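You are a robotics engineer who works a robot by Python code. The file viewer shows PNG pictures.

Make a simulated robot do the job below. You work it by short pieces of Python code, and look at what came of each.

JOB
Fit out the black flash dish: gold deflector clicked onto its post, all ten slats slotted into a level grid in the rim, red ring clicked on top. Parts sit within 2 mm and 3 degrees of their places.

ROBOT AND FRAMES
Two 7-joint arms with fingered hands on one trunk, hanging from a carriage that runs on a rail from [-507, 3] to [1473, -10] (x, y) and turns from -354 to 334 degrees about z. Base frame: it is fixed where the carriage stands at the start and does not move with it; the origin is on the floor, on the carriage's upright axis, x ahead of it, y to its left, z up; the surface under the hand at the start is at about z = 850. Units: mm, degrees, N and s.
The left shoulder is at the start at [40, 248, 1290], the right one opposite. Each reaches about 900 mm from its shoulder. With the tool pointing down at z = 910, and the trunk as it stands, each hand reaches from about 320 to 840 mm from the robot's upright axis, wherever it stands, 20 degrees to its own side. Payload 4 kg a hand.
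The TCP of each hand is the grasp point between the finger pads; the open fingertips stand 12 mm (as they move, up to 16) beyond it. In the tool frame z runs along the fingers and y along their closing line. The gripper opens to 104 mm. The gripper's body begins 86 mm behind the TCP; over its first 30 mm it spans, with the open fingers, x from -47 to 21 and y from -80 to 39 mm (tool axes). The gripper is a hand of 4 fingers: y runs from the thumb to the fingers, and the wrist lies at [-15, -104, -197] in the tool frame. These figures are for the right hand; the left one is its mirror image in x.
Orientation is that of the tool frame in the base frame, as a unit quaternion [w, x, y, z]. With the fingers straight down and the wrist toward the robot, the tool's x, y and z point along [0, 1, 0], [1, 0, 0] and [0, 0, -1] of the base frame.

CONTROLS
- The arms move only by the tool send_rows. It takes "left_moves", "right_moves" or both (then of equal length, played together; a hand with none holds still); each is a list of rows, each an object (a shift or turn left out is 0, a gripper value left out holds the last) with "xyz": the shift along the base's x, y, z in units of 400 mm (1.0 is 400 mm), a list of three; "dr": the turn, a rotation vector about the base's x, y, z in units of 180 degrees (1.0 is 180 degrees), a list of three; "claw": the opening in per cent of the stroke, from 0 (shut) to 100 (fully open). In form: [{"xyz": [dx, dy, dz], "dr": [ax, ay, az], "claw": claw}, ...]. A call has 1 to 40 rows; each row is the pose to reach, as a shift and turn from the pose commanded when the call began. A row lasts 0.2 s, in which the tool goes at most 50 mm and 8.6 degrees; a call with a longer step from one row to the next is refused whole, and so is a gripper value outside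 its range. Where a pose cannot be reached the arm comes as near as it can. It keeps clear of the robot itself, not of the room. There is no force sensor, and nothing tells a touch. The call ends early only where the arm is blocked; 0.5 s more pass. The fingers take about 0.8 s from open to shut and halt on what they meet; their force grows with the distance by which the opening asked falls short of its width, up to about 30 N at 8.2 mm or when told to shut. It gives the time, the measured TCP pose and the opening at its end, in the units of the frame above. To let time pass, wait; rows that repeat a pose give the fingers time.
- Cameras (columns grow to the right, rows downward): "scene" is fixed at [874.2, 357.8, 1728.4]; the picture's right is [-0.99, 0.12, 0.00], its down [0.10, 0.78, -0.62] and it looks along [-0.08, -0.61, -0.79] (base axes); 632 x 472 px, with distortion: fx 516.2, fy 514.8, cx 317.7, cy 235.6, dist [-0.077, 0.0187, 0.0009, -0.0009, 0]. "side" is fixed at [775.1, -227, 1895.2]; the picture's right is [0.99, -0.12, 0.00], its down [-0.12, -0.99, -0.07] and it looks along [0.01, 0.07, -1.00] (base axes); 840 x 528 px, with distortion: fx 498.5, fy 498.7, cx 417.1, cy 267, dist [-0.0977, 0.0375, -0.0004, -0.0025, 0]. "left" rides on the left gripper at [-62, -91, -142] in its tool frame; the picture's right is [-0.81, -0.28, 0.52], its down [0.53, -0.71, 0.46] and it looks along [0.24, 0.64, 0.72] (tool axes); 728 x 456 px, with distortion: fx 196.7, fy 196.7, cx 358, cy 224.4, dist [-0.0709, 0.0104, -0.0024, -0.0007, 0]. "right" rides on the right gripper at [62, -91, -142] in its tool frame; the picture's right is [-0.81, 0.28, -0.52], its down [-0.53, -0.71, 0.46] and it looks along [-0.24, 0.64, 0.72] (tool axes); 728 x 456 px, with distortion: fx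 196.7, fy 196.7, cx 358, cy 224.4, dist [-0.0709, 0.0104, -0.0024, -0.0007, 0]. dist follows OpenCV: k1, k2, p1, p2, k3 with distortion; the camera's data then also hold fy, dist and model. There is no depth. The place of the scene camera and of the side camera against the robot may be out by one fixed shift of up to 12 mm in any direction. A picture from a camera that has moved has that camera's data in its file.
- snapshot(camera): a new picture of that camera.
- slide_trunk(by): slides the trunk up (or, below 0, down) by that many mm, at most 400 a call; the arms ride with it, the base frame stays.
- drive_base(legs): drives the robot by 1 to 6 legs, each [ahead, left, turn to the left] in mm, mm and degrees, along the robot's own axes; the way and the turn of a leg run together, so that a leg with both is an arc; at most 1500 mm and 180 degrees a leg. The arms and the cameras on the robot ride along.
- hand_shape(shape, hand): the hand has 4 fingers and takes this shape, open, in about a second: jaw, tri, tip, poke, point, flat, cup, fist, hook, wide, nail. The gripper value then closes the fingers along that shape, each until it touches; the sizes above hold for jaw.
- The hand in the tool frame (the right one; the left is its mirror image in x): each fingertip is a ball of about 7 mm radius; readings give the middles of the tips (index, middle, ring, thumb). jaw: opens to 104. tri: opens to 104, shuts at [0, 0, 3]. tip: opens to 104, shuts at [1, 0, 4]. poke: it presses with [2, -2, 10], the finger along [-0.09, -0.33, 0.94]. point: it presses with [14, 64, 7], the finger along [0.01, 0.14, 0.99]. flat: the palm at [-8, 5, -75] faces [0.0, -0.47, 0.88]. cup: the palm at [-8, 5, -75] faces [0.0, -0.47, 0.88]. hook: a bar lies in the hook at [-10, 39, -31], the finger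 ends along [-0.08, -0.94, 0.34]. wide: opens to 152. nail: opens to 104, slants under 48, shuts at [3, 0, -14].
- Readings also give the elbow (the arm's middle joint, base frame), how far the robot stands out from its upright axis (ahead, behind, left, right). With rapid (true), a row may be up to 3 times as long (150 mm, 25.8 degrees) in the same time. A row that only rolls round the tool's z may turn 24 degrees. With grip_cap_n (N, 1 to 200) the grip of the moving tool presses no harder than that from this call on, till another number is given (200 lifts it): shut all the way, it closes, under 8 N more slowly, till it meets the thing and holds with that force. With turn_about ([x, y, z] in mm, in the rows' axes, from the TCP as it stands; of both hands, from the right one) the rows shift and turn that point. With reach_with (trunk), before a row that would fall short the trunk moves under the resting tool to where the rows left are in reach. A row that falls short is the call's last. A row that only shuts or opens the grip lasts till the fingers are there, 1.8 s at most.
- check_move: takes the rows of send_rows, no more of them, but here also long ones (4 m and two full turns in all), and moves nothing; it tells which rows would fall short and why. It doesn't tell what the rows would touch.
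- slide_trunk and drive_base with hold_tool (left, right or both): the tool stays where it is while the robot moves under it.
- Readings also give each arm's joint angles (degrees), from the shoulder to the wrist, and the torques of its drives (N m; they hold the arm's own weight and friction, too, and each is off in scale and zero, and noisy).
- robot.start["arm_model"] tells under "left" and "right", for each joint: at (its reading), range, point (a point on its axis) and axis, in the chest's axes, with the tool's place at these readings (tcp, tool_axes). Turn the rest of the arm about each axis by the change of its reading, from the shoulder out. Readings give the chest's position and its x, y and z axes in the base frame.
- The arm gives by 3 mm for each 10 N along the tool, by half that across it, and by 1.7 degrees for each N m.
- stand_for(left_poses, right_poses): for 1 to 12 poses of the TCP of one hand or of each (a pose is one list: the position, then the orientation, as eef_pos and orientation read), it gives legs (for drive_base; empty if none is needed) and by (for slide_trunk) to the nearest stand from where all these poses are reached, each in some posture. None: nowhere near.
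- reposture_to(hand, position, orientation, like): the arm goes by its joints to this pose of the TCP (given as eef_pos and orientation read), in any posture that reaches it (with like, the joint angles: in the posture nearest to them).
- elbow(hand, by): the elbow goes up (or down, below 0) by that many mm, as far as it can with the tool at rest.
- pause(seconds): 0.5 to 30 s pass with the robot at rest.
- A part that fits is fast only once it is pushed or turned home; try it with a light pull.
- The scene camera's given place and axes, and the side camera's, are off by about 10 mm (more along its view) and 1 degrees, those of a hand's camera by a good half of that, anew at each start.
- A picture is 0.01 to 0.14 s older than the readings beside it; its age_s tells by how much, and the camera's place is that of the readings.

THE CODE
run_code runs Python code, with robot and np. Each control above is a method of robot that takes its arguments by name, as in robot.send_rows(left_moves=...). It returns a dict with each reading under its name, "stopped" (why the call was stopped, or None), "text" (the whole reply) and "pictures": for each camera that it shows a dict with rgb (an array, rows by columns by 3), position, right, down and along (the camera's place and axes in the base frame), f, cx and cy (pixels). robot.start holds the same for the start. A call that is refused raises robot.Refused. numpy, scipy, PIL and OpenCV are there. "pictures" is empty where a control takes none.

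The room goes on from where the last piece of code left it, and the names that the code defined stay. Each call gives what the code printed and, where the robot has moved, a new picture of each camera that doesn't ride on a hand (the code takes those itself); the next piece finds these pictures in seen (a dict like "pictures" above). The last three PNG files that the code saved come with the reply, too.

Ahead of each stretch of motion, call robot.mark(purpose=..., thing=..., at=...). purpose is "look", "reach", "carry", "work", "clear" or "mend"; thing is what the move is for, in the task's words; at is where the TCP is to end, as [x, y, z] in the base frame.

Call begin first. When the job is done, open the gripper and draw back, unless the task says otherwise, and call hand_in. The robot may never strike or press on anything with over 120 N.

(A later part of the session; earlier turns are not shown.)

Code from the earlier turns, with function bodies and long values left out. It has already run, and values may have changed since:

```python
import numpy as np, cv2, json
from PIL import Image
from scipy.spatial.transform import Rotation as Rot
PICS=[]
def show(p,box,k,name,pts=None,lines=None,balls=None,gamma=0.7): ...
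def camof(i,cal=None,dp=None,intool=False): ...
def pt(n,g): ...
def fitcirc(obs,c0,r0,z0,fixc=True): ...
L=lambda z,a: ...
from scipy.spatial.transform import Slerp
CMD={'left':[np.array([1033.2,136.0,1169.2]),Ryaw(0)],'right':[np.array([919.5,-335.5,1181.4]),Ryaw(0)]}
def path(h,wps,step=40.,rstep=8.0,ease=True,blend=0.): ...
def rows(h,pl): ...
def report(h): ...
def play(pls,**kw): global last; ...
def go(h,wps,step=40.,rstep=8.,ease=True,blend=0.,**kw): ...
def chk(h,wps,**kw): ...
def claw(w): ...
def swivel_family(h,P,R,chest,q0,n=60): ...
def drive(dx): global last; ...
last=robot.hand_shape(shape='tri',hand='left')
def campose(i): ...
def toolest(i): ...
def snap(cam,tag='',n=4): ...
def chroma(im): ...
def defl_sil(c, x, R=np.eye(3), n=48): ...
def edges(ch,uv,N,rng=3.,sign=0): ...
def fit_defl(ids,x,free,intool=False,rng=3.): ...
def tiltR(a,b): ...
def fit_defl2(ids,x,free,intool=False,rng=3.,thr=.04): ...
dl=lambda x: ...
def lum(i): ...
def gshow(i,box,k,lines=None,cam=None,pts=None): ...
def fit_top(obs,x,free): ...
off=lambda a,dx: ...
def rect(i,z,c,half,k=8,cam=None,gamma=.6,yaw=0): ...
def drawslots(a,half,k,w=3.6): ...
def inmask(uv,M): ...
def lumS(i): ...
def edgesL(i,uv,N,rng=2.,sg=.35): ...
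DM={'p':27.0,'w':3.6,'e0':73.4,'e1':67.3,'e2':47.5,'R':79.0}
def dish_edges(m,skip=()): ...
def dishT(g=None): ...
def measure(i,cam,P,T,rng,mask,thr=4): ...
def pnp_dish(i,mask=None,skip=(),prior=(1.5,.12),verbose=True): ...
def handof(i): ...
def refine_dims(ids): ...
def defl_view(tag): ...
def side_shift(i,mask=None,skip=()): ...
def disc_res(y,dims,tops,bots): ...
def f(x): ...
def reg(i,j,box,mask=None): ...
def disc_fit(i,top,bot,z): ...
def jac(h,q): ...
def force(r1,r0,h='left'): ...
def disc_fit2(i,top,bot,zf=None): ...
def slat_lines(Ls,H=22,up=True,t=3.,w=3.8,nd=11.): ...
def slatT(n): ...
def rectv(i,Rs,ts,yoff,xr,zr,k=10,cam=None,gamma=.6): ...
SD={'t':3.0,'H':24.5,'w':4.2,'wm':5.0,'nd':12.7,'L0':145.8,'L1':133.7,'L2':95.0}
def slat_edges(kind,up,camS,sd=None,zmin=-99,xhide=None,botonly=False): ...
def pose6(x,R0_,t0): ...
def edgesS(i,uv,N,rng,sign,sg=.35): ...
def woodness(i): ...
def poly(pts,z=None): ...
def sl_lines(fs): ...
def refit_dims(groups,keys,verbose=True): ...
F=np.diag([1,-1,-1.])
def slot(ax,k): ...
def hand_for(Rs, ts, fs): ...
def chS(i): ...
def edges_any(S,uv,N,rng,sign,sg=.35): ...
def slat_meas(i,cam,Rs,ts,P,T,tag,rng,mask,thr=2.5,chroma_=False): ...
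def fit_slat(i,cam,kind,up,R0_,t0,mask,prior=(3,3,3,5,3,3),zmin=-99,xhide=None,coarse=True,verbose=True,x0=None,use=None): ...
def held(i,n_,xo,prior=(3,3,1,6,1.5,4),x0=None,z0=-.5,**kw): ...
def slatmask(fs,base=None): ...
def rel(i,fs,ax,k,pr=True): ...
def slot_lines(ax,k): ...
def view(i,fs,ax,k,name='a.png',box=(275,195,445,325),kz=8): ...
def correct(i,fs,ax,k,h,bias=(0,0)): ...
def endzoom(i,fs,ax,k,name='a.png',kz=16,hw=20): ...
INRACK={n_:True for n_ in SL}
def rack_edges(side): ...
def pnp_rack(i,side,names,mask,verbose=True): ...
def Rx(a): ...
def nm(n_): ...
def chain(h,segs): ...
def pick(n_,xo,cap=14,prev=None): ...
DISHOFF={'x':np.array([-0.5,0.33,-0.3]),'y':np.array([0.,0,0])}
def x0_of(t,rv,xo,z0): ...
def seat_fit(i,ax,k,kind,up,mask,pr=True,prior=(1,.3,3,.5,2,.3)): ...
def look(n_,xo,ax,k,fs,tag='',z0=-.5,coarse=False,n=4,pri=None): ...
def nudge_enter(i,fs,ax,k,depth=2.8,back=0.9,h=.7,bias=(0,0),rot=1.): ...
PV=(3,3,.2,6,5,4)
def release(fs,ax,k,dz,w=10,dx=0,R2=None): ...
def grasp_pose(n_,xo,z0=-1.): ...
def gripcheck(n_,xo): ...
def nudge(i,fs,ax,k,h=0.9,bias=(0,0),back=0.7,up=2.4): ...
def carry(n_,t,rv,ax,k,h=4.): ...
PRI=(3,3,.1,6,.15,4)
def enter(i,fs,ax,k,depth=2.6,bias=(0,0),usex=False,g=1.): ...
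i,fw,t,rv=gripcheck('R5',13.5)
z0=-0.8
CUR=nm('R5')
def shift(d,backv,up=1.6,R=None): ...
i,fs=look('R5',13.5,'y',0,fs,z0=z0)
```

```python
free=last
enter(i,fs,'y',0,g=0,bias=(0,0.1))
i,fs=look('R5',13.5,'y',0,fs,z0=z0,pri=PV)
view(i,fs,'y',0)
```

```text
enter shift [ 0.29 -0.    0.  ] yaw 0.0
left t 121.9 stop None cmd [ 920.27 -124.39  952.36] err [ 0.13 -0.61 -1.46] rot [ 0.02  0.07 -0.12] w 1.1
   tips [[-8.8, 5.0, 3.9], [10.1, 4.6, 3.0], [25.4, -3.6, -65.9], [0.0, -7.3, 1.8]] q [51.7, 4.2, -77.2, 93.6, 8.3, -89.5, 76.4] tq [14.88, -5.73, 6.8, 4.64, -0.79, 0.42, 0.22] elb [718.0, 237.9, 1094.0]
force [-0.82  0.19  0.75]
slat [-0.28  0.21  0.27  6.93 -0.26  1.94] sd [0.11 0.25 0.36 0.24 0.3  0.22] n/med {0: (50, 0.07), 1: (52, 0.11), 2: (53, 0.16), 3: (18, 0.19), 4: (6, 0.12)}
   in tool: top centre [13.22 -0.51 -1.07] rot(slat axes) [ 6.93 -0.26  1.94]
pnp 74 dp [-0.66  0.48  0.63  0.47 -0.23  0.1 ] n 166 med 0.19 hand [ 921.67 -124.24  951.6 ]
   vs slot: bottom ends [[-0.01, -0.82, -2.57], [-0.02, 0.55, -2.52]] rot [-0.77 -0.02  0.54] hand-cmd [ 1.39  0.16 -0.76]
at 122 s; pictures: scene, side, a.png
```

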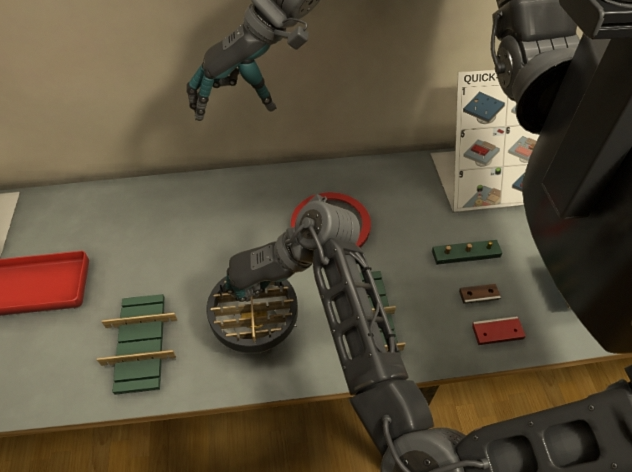

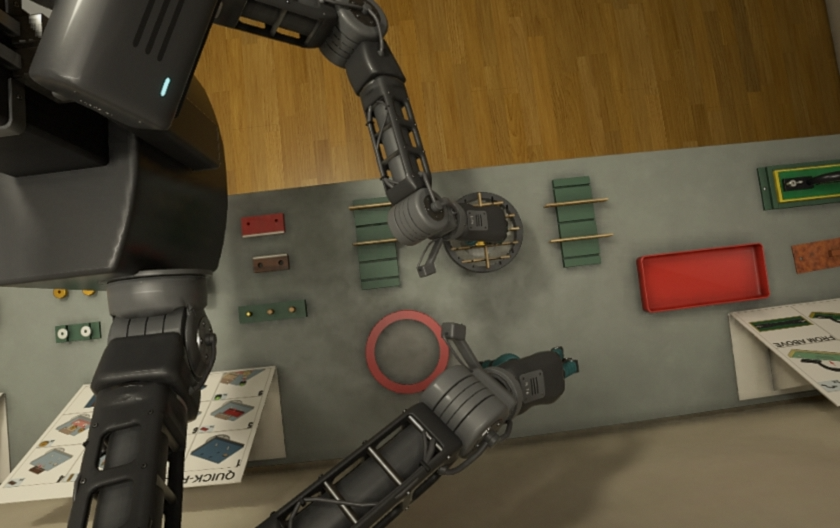

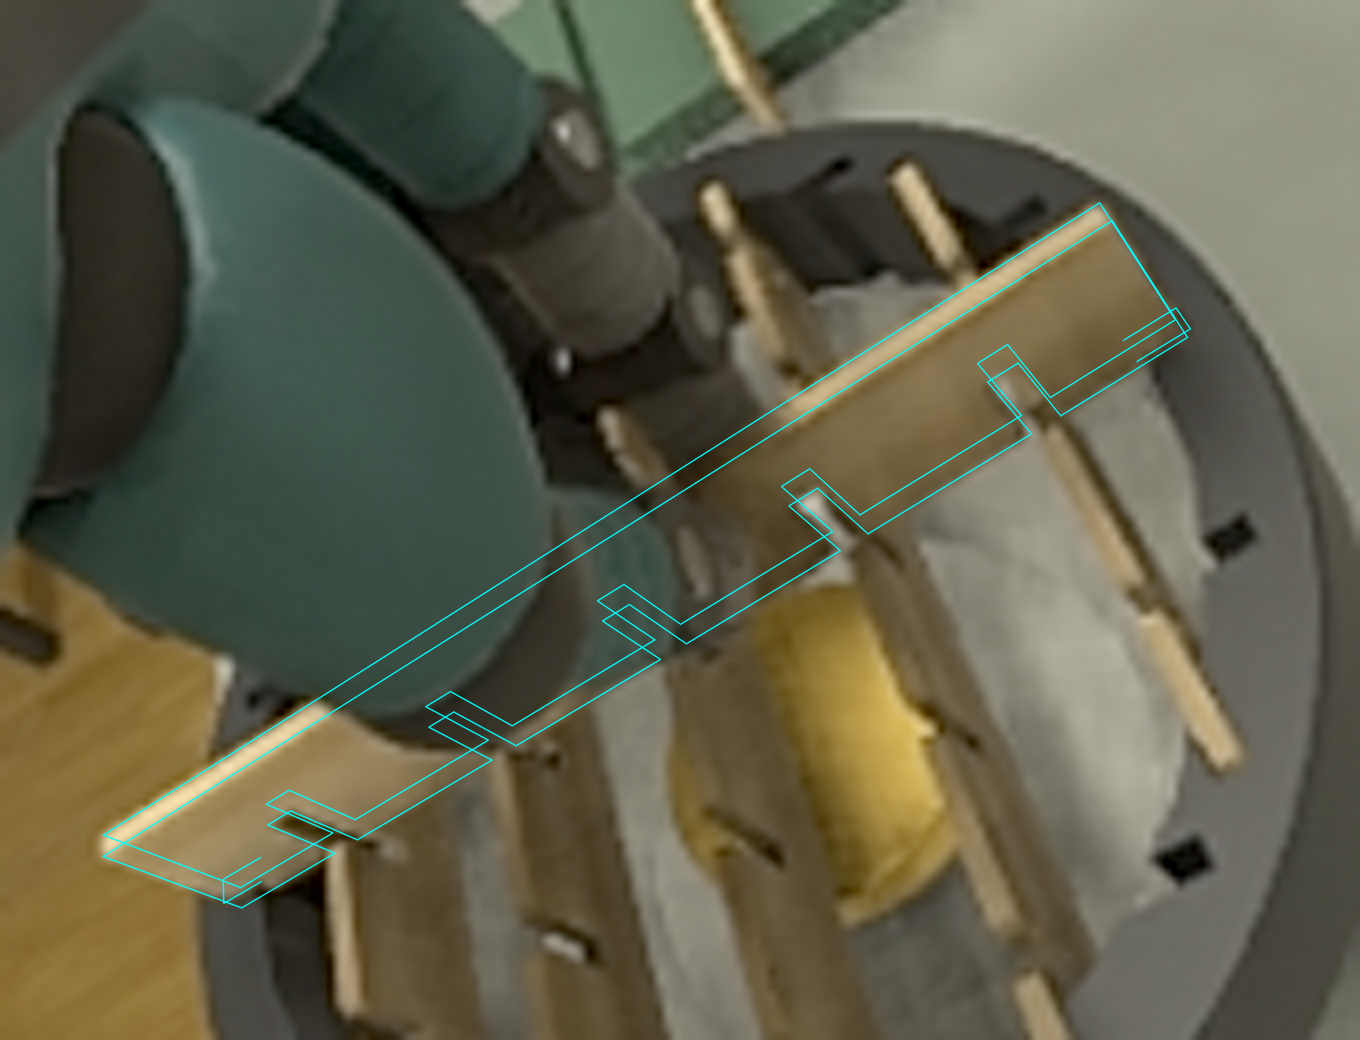

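```python
i=release(fs,'y',0,9.8,w=9)
```

```text
left t 123.6 stop None cmd [ 920.27 -124.39  942.56] err [-0.17 -0.81 -1.36] rot [ 0.02  0.07 -0.12] w 7.0
   tips [[-7.8, 11.3, 3.4], [8.6, 9.4, 4.7], [25.2, -6.7, -62.8], [-0.1, -10.4, 2.7]] q [50.9, 4.3, -77.8, 92.8, 7.5, -88.5, 76.8] tq [14.94, -5.09, 6.84, 4.74, -0.74, 0.36, 0.18] elb [716.4, 239.7, 1089.6]
force [-1.05  0.68  0.81]
pnp 75 dp [ 0.34  0.01  1.42  0.39 -0.27  0.05] n 171 med 0.21 hand [ 920.94 -124.23  941.15]
   seated y 0 x [-0.03 -0.17 -0.51  0.02  0.08 -0.2 ] n 117
at 124 s; pictures: scene, side, a.png
```

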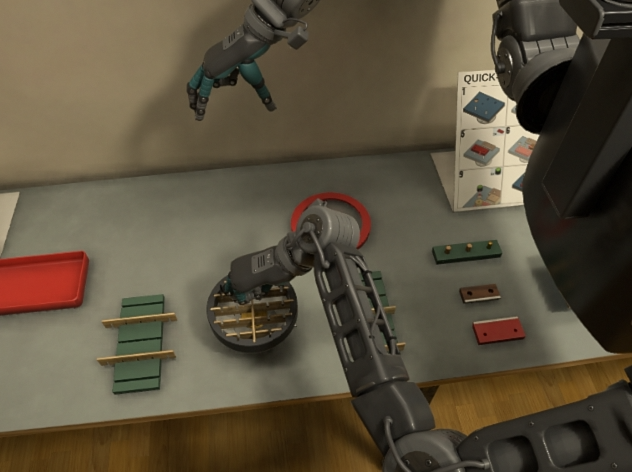

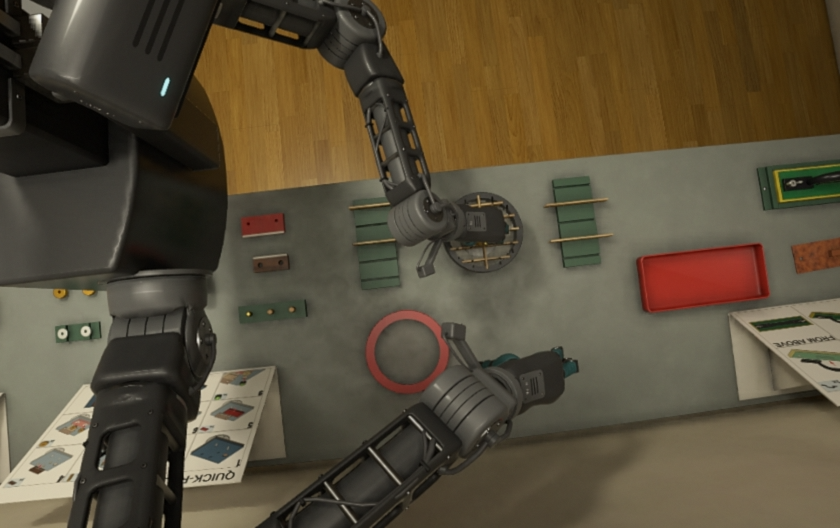

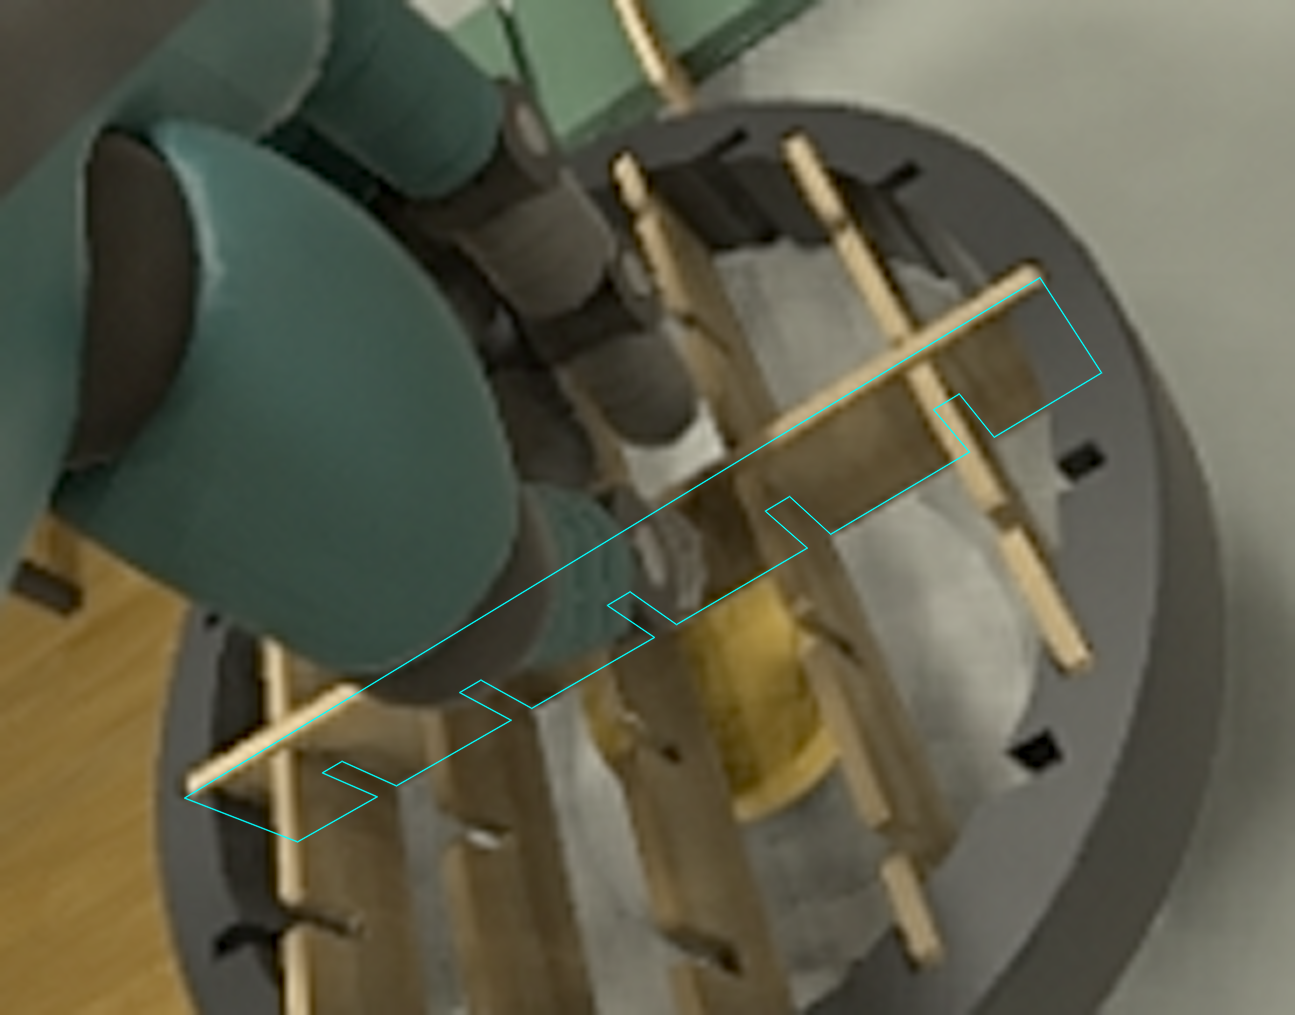

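```python
def pick(n_,xo,cap=14,prev=None):
    Pg,Rg=grasp_pose(n_,xo);P0,R0_=CMD['left']
    robot.mark(purpose='reach',thing=nm(n_),at=[float(v) for v in Pg])
    u=(Pg-P0)*[1,1,0];d=np.linalg.norm(u);u/=d;zt=max(P0[2]+6,956.)
    Rm=lambda f_:Slerp([0,1],Rot.from_matrix([R0_,Rg]))(f_).as_matrix()
    # leave the dish's outline by 22 mm before sinking
    c=np.array([921.62,-110.97]);s=0
    while np.linalg.norm(P0[:2]+u[:2]*s-c)<79+24 and s<d-30: s+=2
    s=max(s,.5*d);s=min(s,d-40)
    wps=[(np.r_[P0[:2]+u[:2]*6,zt],R0_,None),(np.r_[P0[:2]+u[:2]*s,zt+2],Rm(min(.8,s/d)),claw(17)),(Pg-u*8+[0,0,40],Rg,claw(17)),(Pg+[0,0,16],Rg,claw(17))]
    pl=chain('left',[(wps,dict(step=36,blend=.7)),[(Pg+[0,0,9],Rg,claw(15)),(Pg+[0,0,3],Rg,claw(15)),(Pg,Rg,claw(15)),(Pg,Rg,0)]])
    play({'left':pl},grip_cap_n=cap)
pick('R3',13.5)
i,fw,t,rv=gripcheck('R3',13.5)
```

```text
left t 128.9 stop None cmd [693.19 -99.27 879.81] err [ 1.21 -0.63 -1.51] rot [-0.14  0.06 -0.23] w 2.4
   tips [[-7.8, 5.0, 2.4], [10.0, 5.1, 2.5], [24.8, -7.3, -61.1], [-0.6, -8.1, 2.1]] q [59.4, 29.2, -100.9, 117.5, 51.4, -36.1, 3.4] tq [12.54, -1.73, 7.1, 4.49, 0.06, 0.85, 0.21] elb [714.3, 377.7, 1132.6]
neighbours [('R1', array([-0.7 , -0.26,  0.01]), 143)]
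slat [ 0.75  1.53  0.05 -4.82 -0.01 -0.11] sd [0.17 0.27 0.31 1.15 0.19 0.18] n/med {0: (15, 0.1), 1: (24, 0.06), 3: (18, 0.16), 4: (3, 0.78)}
in tool [14.21 -1.08 -1.29] [ 3.25 -0.07  1.38]
at 129 s; pictures: scene, side, a.png
```

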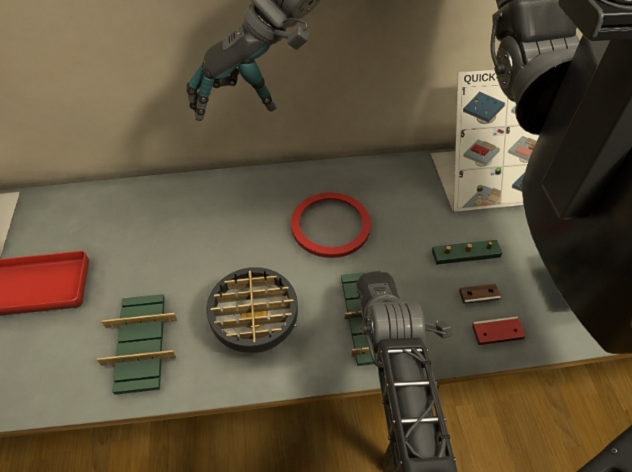

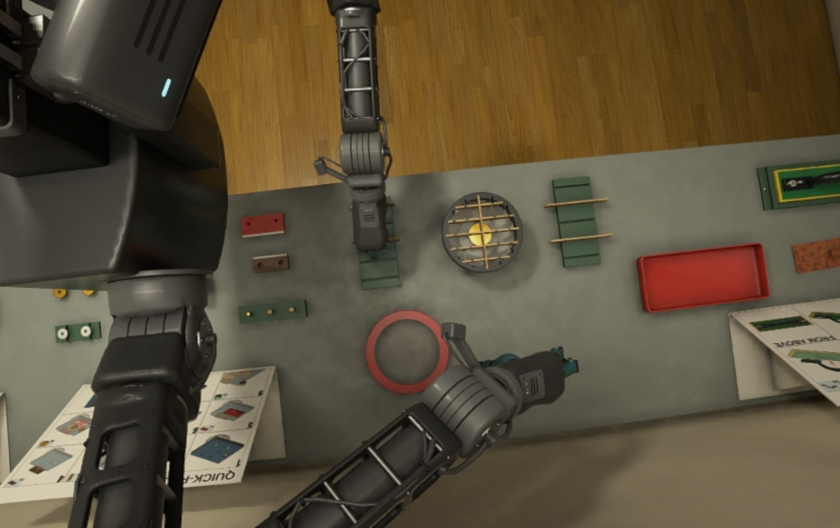

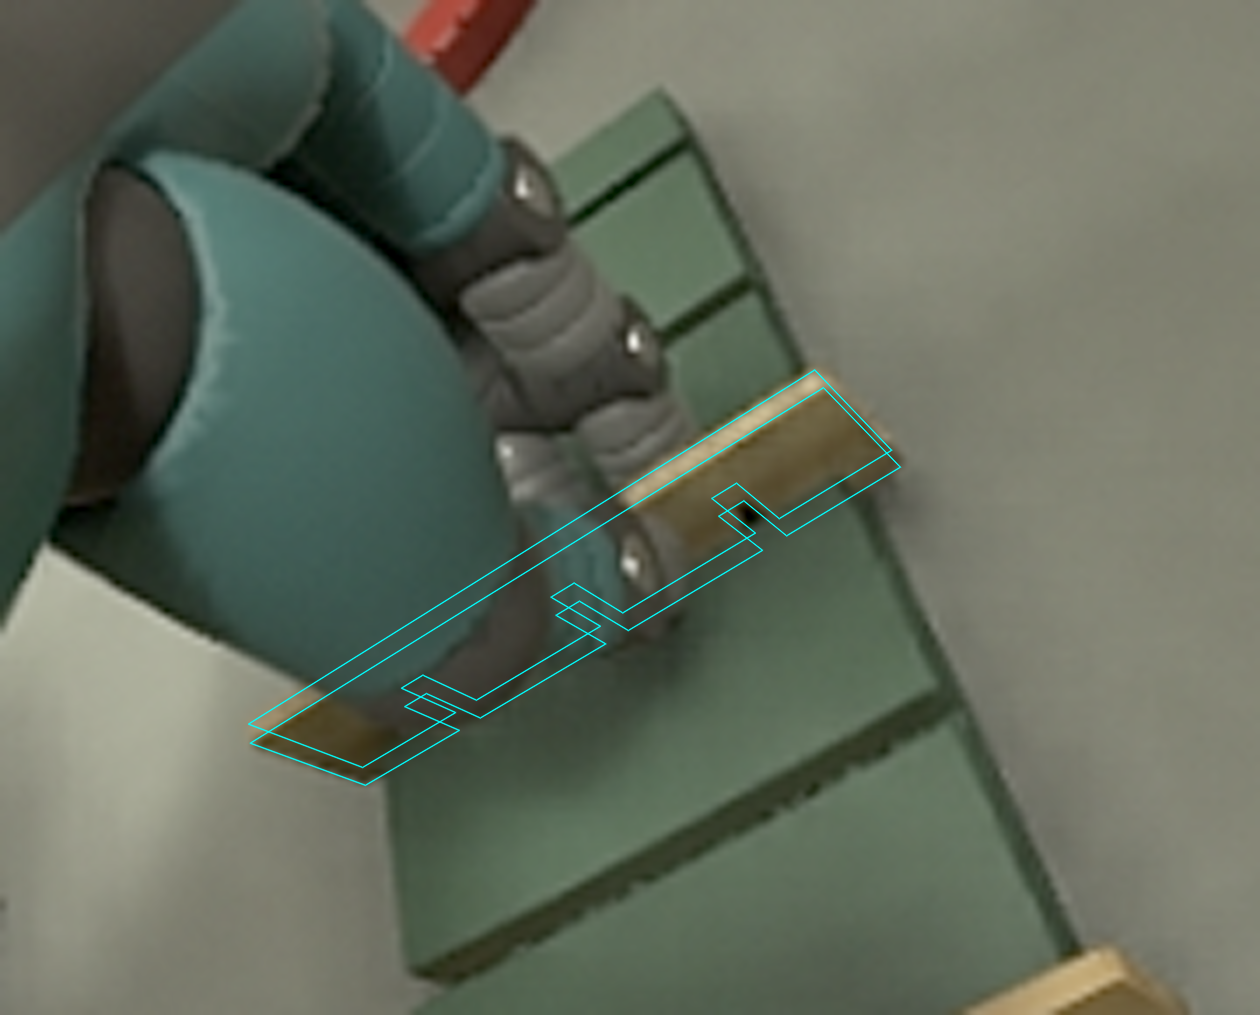

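```python
BK={'x':np.array([0,-.7,0]),'y':np.array([-.6,.6,0])}
RO={'x':np.eye(3),'y':Rot.from_rotvec(np.radians([-.25,0,0])).as_matrix()}
def carry(n_,t,rv,ax,k,h=4.):
    fs0=dict(R=F@Rot.from_rotvec(np.radians(rv)).as_matrix(),t=np.array(t));Rs,ts=slot(ax,k)
    Ph,Rh=hand_for(Rs,ts+[0,0,SD['H']+h],fs0);Ph=Ph-DISHOFF[ax];Rh=RO[ax]@Rh;P0,R0_=CMD['left'];INRACK[n_]=False
    robot.mark(purpose='carry',thing=nm(n_),at=[float(v) for v in Ph-[0,0,h+10]])
    u=(Ph-P0)*[1,1,0];d=np.linalg.norm(u);u/=d;b=BK[ax]
    Rm=lambda f_:Slerp([0,1],Rot.from_matrix([R0_,Rh]))(f_).as_matrix()
    wps=[(P0+u*4+[0,0,48],R0_,None),(np.r_[(P0+u*min(45,d*.25))[:2],Ph[2]+16],Rm(.25),None),(Ph-u*20+[0,0,16],Rm(.95),None),(Ph+b*2.2+[0,0,6],Rh,None)]
    pl=chain('left',[[(P0+[0,0,z],R0_,None) for z in(4,12)],(wps,dict(step=34,blend=.7)),[(Ph+b*a+[0,0,c],Rh,None) for a,c in((1,3.2),(0,2),(0,1),(0,0))]])
    play({'left':pl})
def nudge(i,fs,ax,k,h=0.9,bias=(0,0),up=1.6,g=.8):
    P,R=correct(i,fs,ax,k,h,bias);rv_=Rot.from_matrix(R@CMD['left'][1].T).as_rotvec()
    if g<1: # take only part of the turn (the wrist overshoots on small turns), about the slat's bottom centre
        Rs,ts=slot(ax,k);c=ts+[0,0,h];Rb=Rot.from_rotvec(-(1-g)*rv_).as_matrix();Ph=P+handof(i)[0]-CMD['left'][0];P=P+(Rb@(Ph-c)+c-Ph);R=Rb@R
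    print('nudge',P-CMD['left'][0],np.degrees(Rot.from_matrix(R@CMD['left'][1].T).as_rotvec()))
    play({'left':[(P+BK[ax]+[0,0,up+.3],R,None),(P+[0,0,up],R,None),(P+[0,0,up/2],R,None),(P,R,None)]})
DISHOFF['y']=np.array([1.2,0.2,-.8]);z0=-1.2;CUR=nm('R3');t=np.array([13.7,-.3,-1.25]);rv=np.array([7.2,-.1,1.45])
carry('R3',t,rv,'y',2,h=3)
i,fs=look('R3',13.5,'y',2,dict(x=x0_of(t,rv,13.5,z0)),z0=z0,coarse=True)
view(i,fs,'y',2)
```

```text
left t 133.0 stop None cmd [ 974.38 -125.23  957.71] err [ 1.02 -1.07  0.39] rot [0.13 0.31 0.03] w 1.8
   tips [[-7.8, 5.0, 2.4], [7.8, 4.0, 3.3], [25.9, -5.2, -64.7], [-0.5, -7.1, 2.8]] q [57.8, 2.5, -77.4, 83.5, 14.5, -83.1, 74.5] tq [16.2, -4.18, 7.11, 3.7, -0.82, 0.44, 0.15] elb [737.7, 228.4, 1124.4]
slat [-0.57  0.69  0.05  4.79 -0.06  1.27] sd [0.13 0.1  0.11 0.27 0.15 0.12] n/med {0: (17, 0.06), 1: (19, 0.12), 2: (30, 0.09), 3: (18, 0.16), 4: (3, 0.42)}
   in tool: top centre [12.93 -0.99 -1.25] rot(slat axes) [ 4.79 -0.06  1.27]
pnp 77 dp [ 0.66  2.12  0.56  0.03 -0.06 -0.01] n 157 med 0.17 hand [ 975.24 -123.87  957.9 ]
   vs slot: bottom ends [[0.31, 0.23, 4.07], [0.31, 0.04, 3.7]] rot [-2.16  0.23 -0.11] hand-cmd [0.86 1.36 0.19]
at 133 s; pictures: scene, side, a.png
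```

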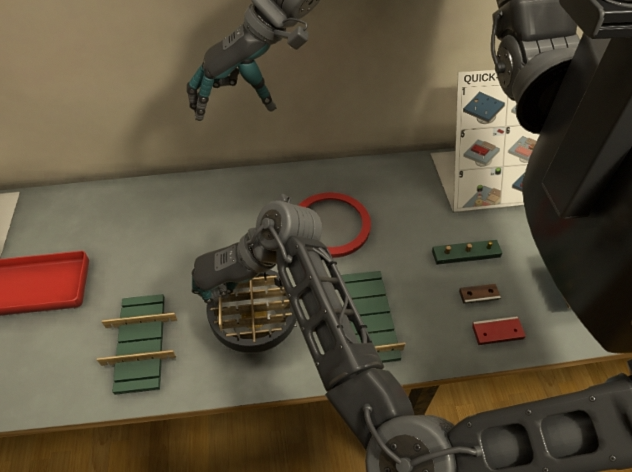

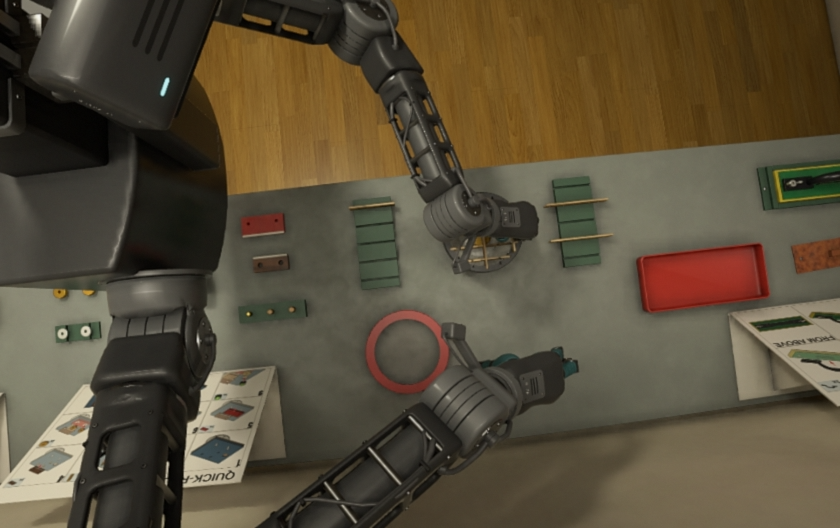

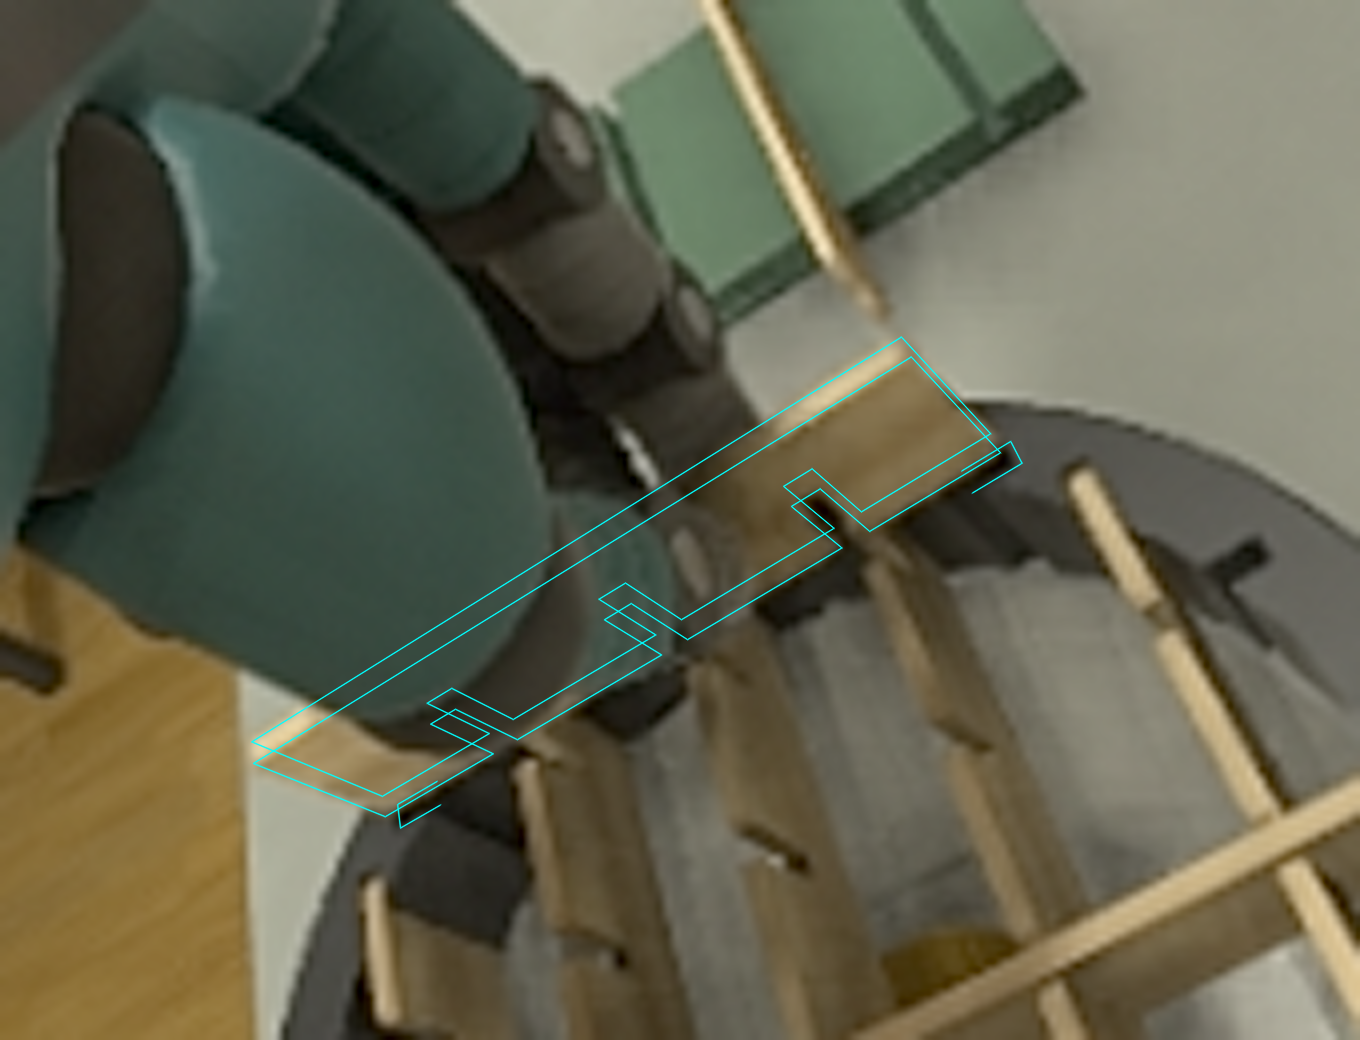

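```python
def dview(i,box=(280,200,500,400),kz=5,name='b.png',skip=()):
    Rd,td=dishT();P,T,tag=dish_edges(DM,skip);P=P@Rd.T+td;T=T@Rd.T;ok=PICS[i]['dishm'][2]
    P,T,tag=dish_edges(DM,PICS[i]['dishm'][3]);P=P@Rd.T+td;T=T@Rd.T
    show(camof(i),box,kz,name,lines=[np.array([p-t_*.5,p+t_*.5]) for p,t_ in zip(P[ok],T[ok])])
dview(i)
```

```text
at 133 s; pictures: b.png
```

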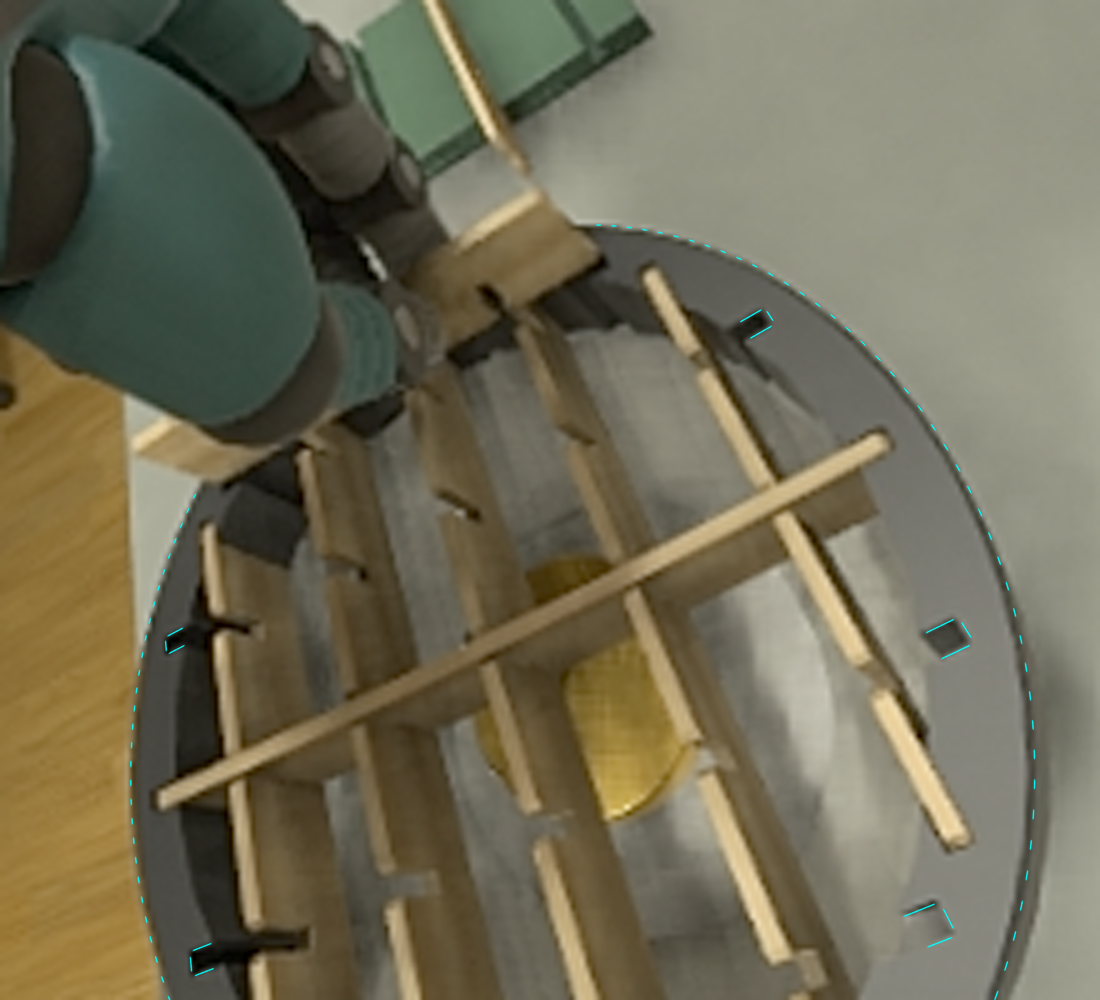

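```python
P,R=CMD['left']
play({'left':[(P-[0,0,1.3],R,None),(P-[0,0,2.9],R,None)]});free=last
i,fs=look('R3',13.5,'y',2,fs,z0=z0)
endzoom(i,fs,'y',2)
```

```text
left t 133.7 stop None cmd [ 974.38 -125.23  954.81] err [ 1.22 -0.47 -1.91] rot [0.13 0.31 0.03] w 1.3
   tips [[-9.4, 5.6, 3.8], [7.8, 4.0, 3.3], [25.0, -4.0, -65.7], [-0.5, -7.1, 2.8]] q [57.5, 2.5, -77.6, 83.2, 14.3, -82.7, 74.6] tq [16.73, -4.88, 7.12, 3.97, -0.77, 0.39, 0.22] elb [737.5, 226.7, 1122.8]
slat [-0.75  0.46  0.06  4.69 -1.    0.75] sd [0.17 0.11 0.12 0.28 0.31 0.2 ] n/med {0: (16, 0.1), 1: (18, 0.08), 2: (26, 0.08), 3: (18, 0.26), 4: (3, 0.02)}
   in tool: top centre [12.75 -0.76 -1.26] rot(slat axes) [ 4.69 -1.    0.75]
pnp 78 dp [-0.16  2.14 -0.22  0.12 -0.04 -0.01] n 154 med 0.23 hand [ 975.24 -124.19  954.34]
   vs slot: bottom ends [[0.27, 0.35, -0.32], [0.25, -0.68, 1.1]] rot [-2.32 -0.84 -0.64] hand-cmd [ 0.86  1.04 -0.47]
at 134 s; pictures: scene, side, a.png
```

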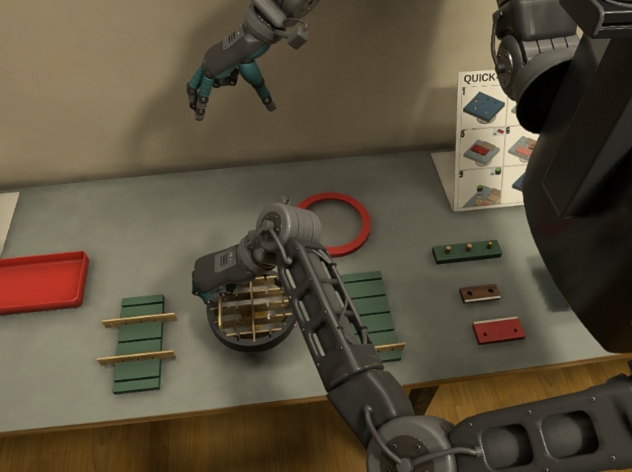

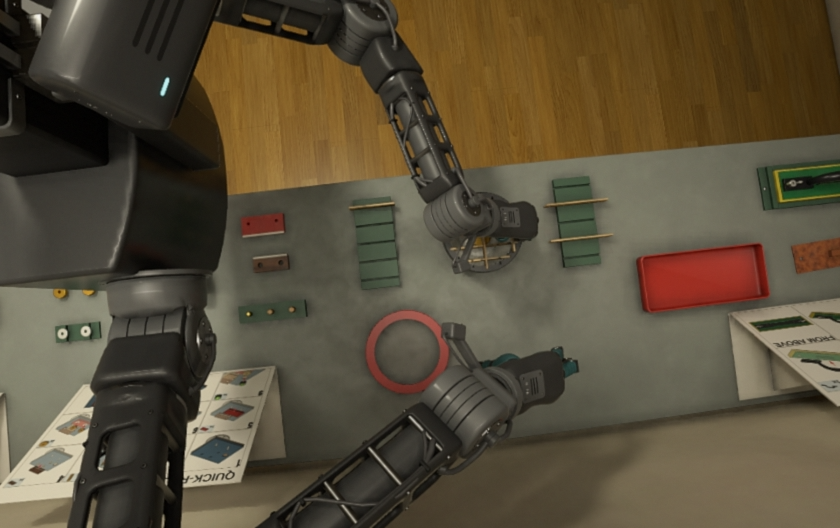

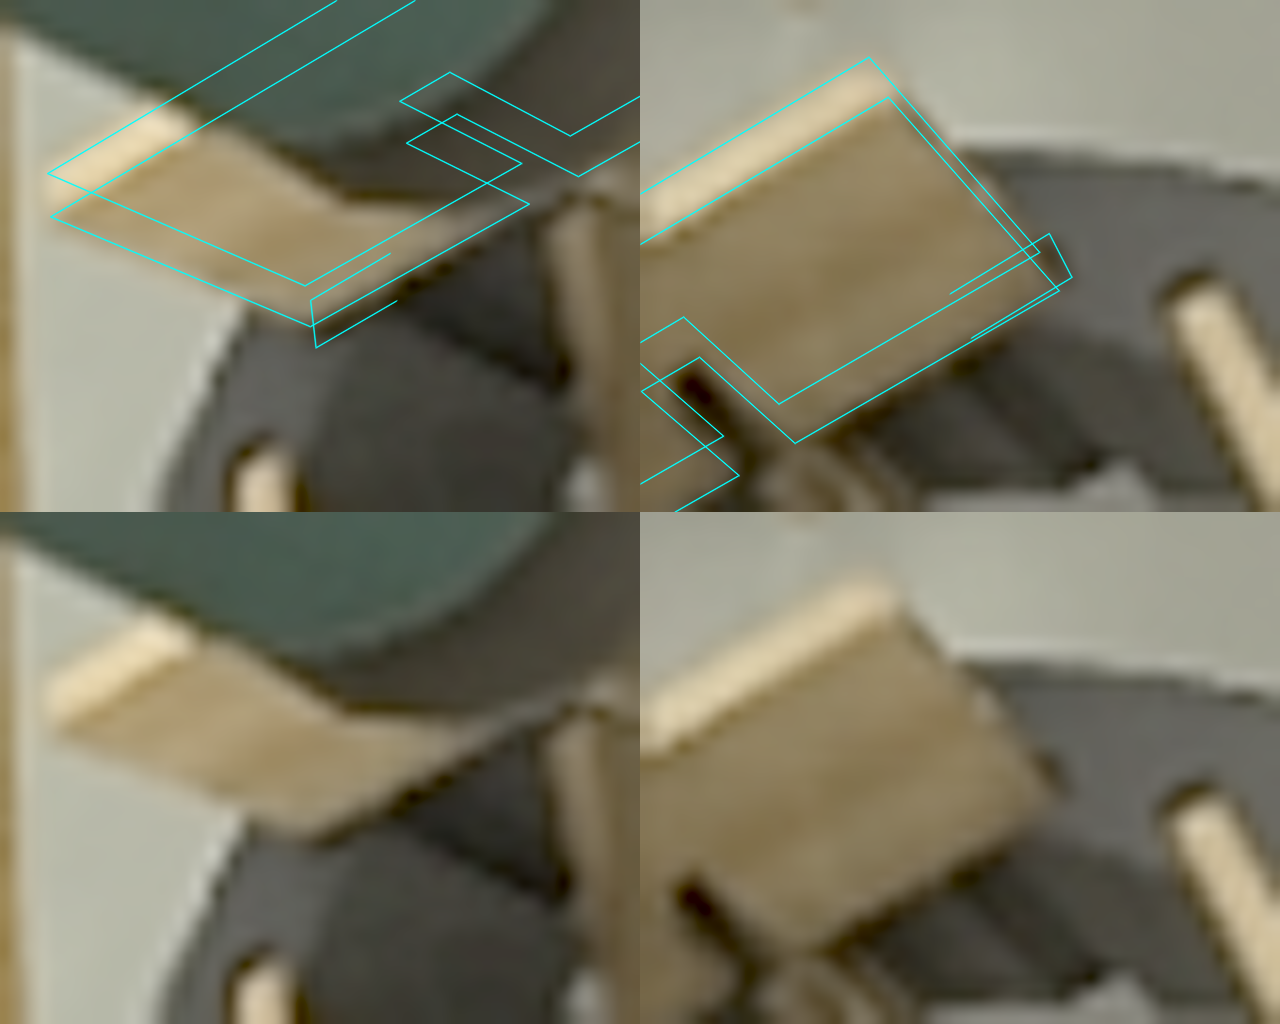

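```python
a=[show(camof(j,intool=True),(295,230,400,315),9,None,lines=sl_lines(fs)) for j in(77,78)]
b=[show(camof(j,intool=True),(295,230,400,315),9,None) for j in(77,78)]
Image.fromarray(np.vstack([np.hstack(a),np.hstack(b)])).save('a.png')
for j in (77,78):
    for pri in [PRI,(3,3,.1,6,.02,4)]:
        f_=held(j,'R3',13.5,prior=pri,x0=[-.5,.6,0,5,0,1.3],z0=z0,coarse=False)
```

```text
slat [-0.57  0.69  0.05  4.79 -0.06  1.27] sd [0.13 0.1  0.11 0.27 0.15 0.12] n/med {0: (17, 0.06), 1: (19, 0.12), 2: (30, 0.09), 3: (18, 0.16), 4: (3, 0.42)}
   in tool: top centre [12.93 -0.99 -1.25] rot(slat axes) [ 4.79 -0.06  1.27]
slat [-0.56  0.69  0.05  4.78 -0.    1.23] sd [0.13 0.1  0.12 0.27 0.02 0.08] n/med {0: (17, 0.07), 1: (19, 0.11), 2: (30, 0.09), 3: (18, 0.17), 4: (3, 0.43)}
   in tool: top centre [12.94 -0.99 -1.25] rot(slat axes) [ 4.78 -0.    1.23]
slat [-0.75  0.46  0.06  4.69 -1.    0.75] sd [0.17 0.11 0.12 0.28 0.31 0.2 ] n/med {0: (16, 0.1), 1: (18, 0.08), 2: (26, 0.08), 3: (18, 0.26), 4: (3, 0.02)}
   in tool: top centre [12.75 -0.76 -1.26] rot(slat axes) [ 4.69 -1.    0.75]
slat [-0.33  0.61  0.22  4.58 -0.01  0.16] sd [0.19 0.19 0.28 0.3  0.02 0.09] n/med {0: (16, 0.2), 1: (17, 0.08), 2: (25, 0.07), 3: (18, 0.38), 4: (3, 0.14)}
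   in tool: top centre [13.17 -0.91 -1.42] rot(slat axes) [ 4.58 -0.01  0.16]
at 134 s; pictures: a.png
```

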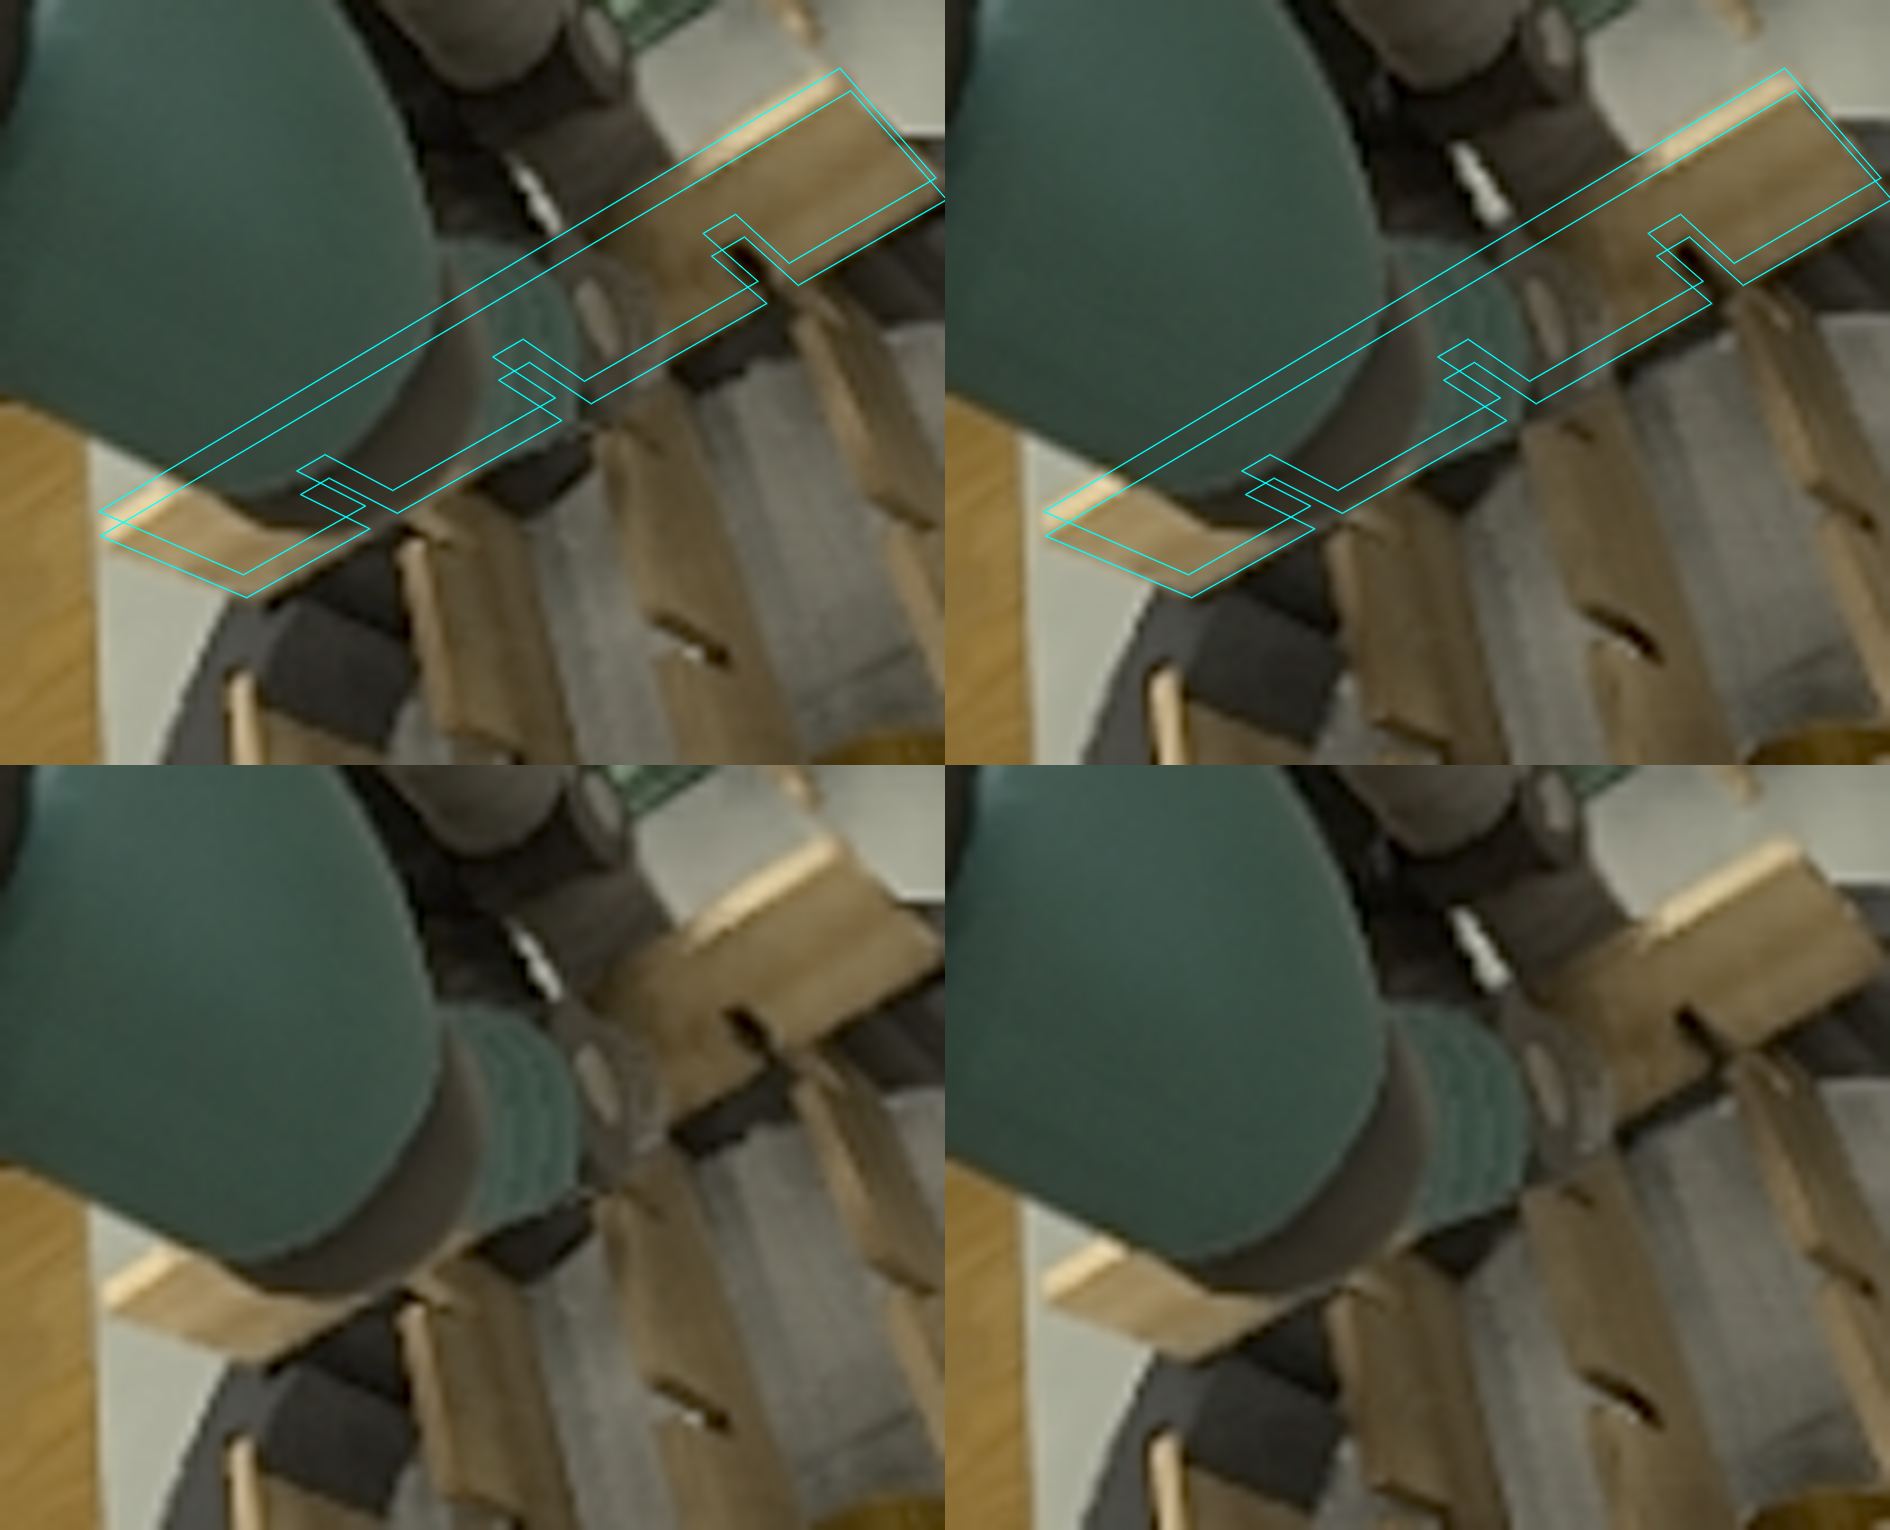

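```python
z0=-0.15
f77=held(77,'R3',13.5,prior=PRI,x0=[-.5,0,0,5,0,1.3],z0=z0,coarse=False);rel(77,f77,'y',2)
fs=held(78,'R3',13.5,prior=PV,x0=[-.5,0,0,5,-1,1.],z0=z0,coarse=False);rel(78,fs,'y',2)
```

```text
slat [-0.31  0.07  0.11  5.03 -0.27  1.44] sd [0.16 0.14 0.18 0.28 0.28 0.19] n/med {0: (17, 0.09), 1: (19, 0.1), 2: (29, 0.08), 3: (18, 0.31), 4: (3, 0.59)}
   in tool: top centre [13.19 -0.37 -0.26] rot(slat axes) [ 5.03 -0.27  1.44]
   vs slot: bottom ends [[0.63, -0.56, 2.99], [0.63, -0.44, 2.95]] rot [-1.92  0.03  0.08] hand-cmd [0.86 1.36 3.09]
slat [-0.82 -0.25  0.08  4.99 -2.38  1.61] sd [0.17 0.16 0.22 0.29 0.36 0.24] n/med {0: (16, 0.05), 1: (18, 0.12), 2: (25, 0.07), 3: (18, 0.24), 4: (3, 0.01)}
   in tool: top centre [12.68 -0.05 -0.23] rot(slat axes) [ 4.99 -2.38  1.61]
   vs slot: bottom ends [[0.78, -1.15, -2.32], [0.71, -0.59, 1.25]] rot [-2.03 -2.16  0.3 ] hand-cmd [ 0.86  1.04 -0.47]
at 134 s; pictures: none, as the robot has not moved
```

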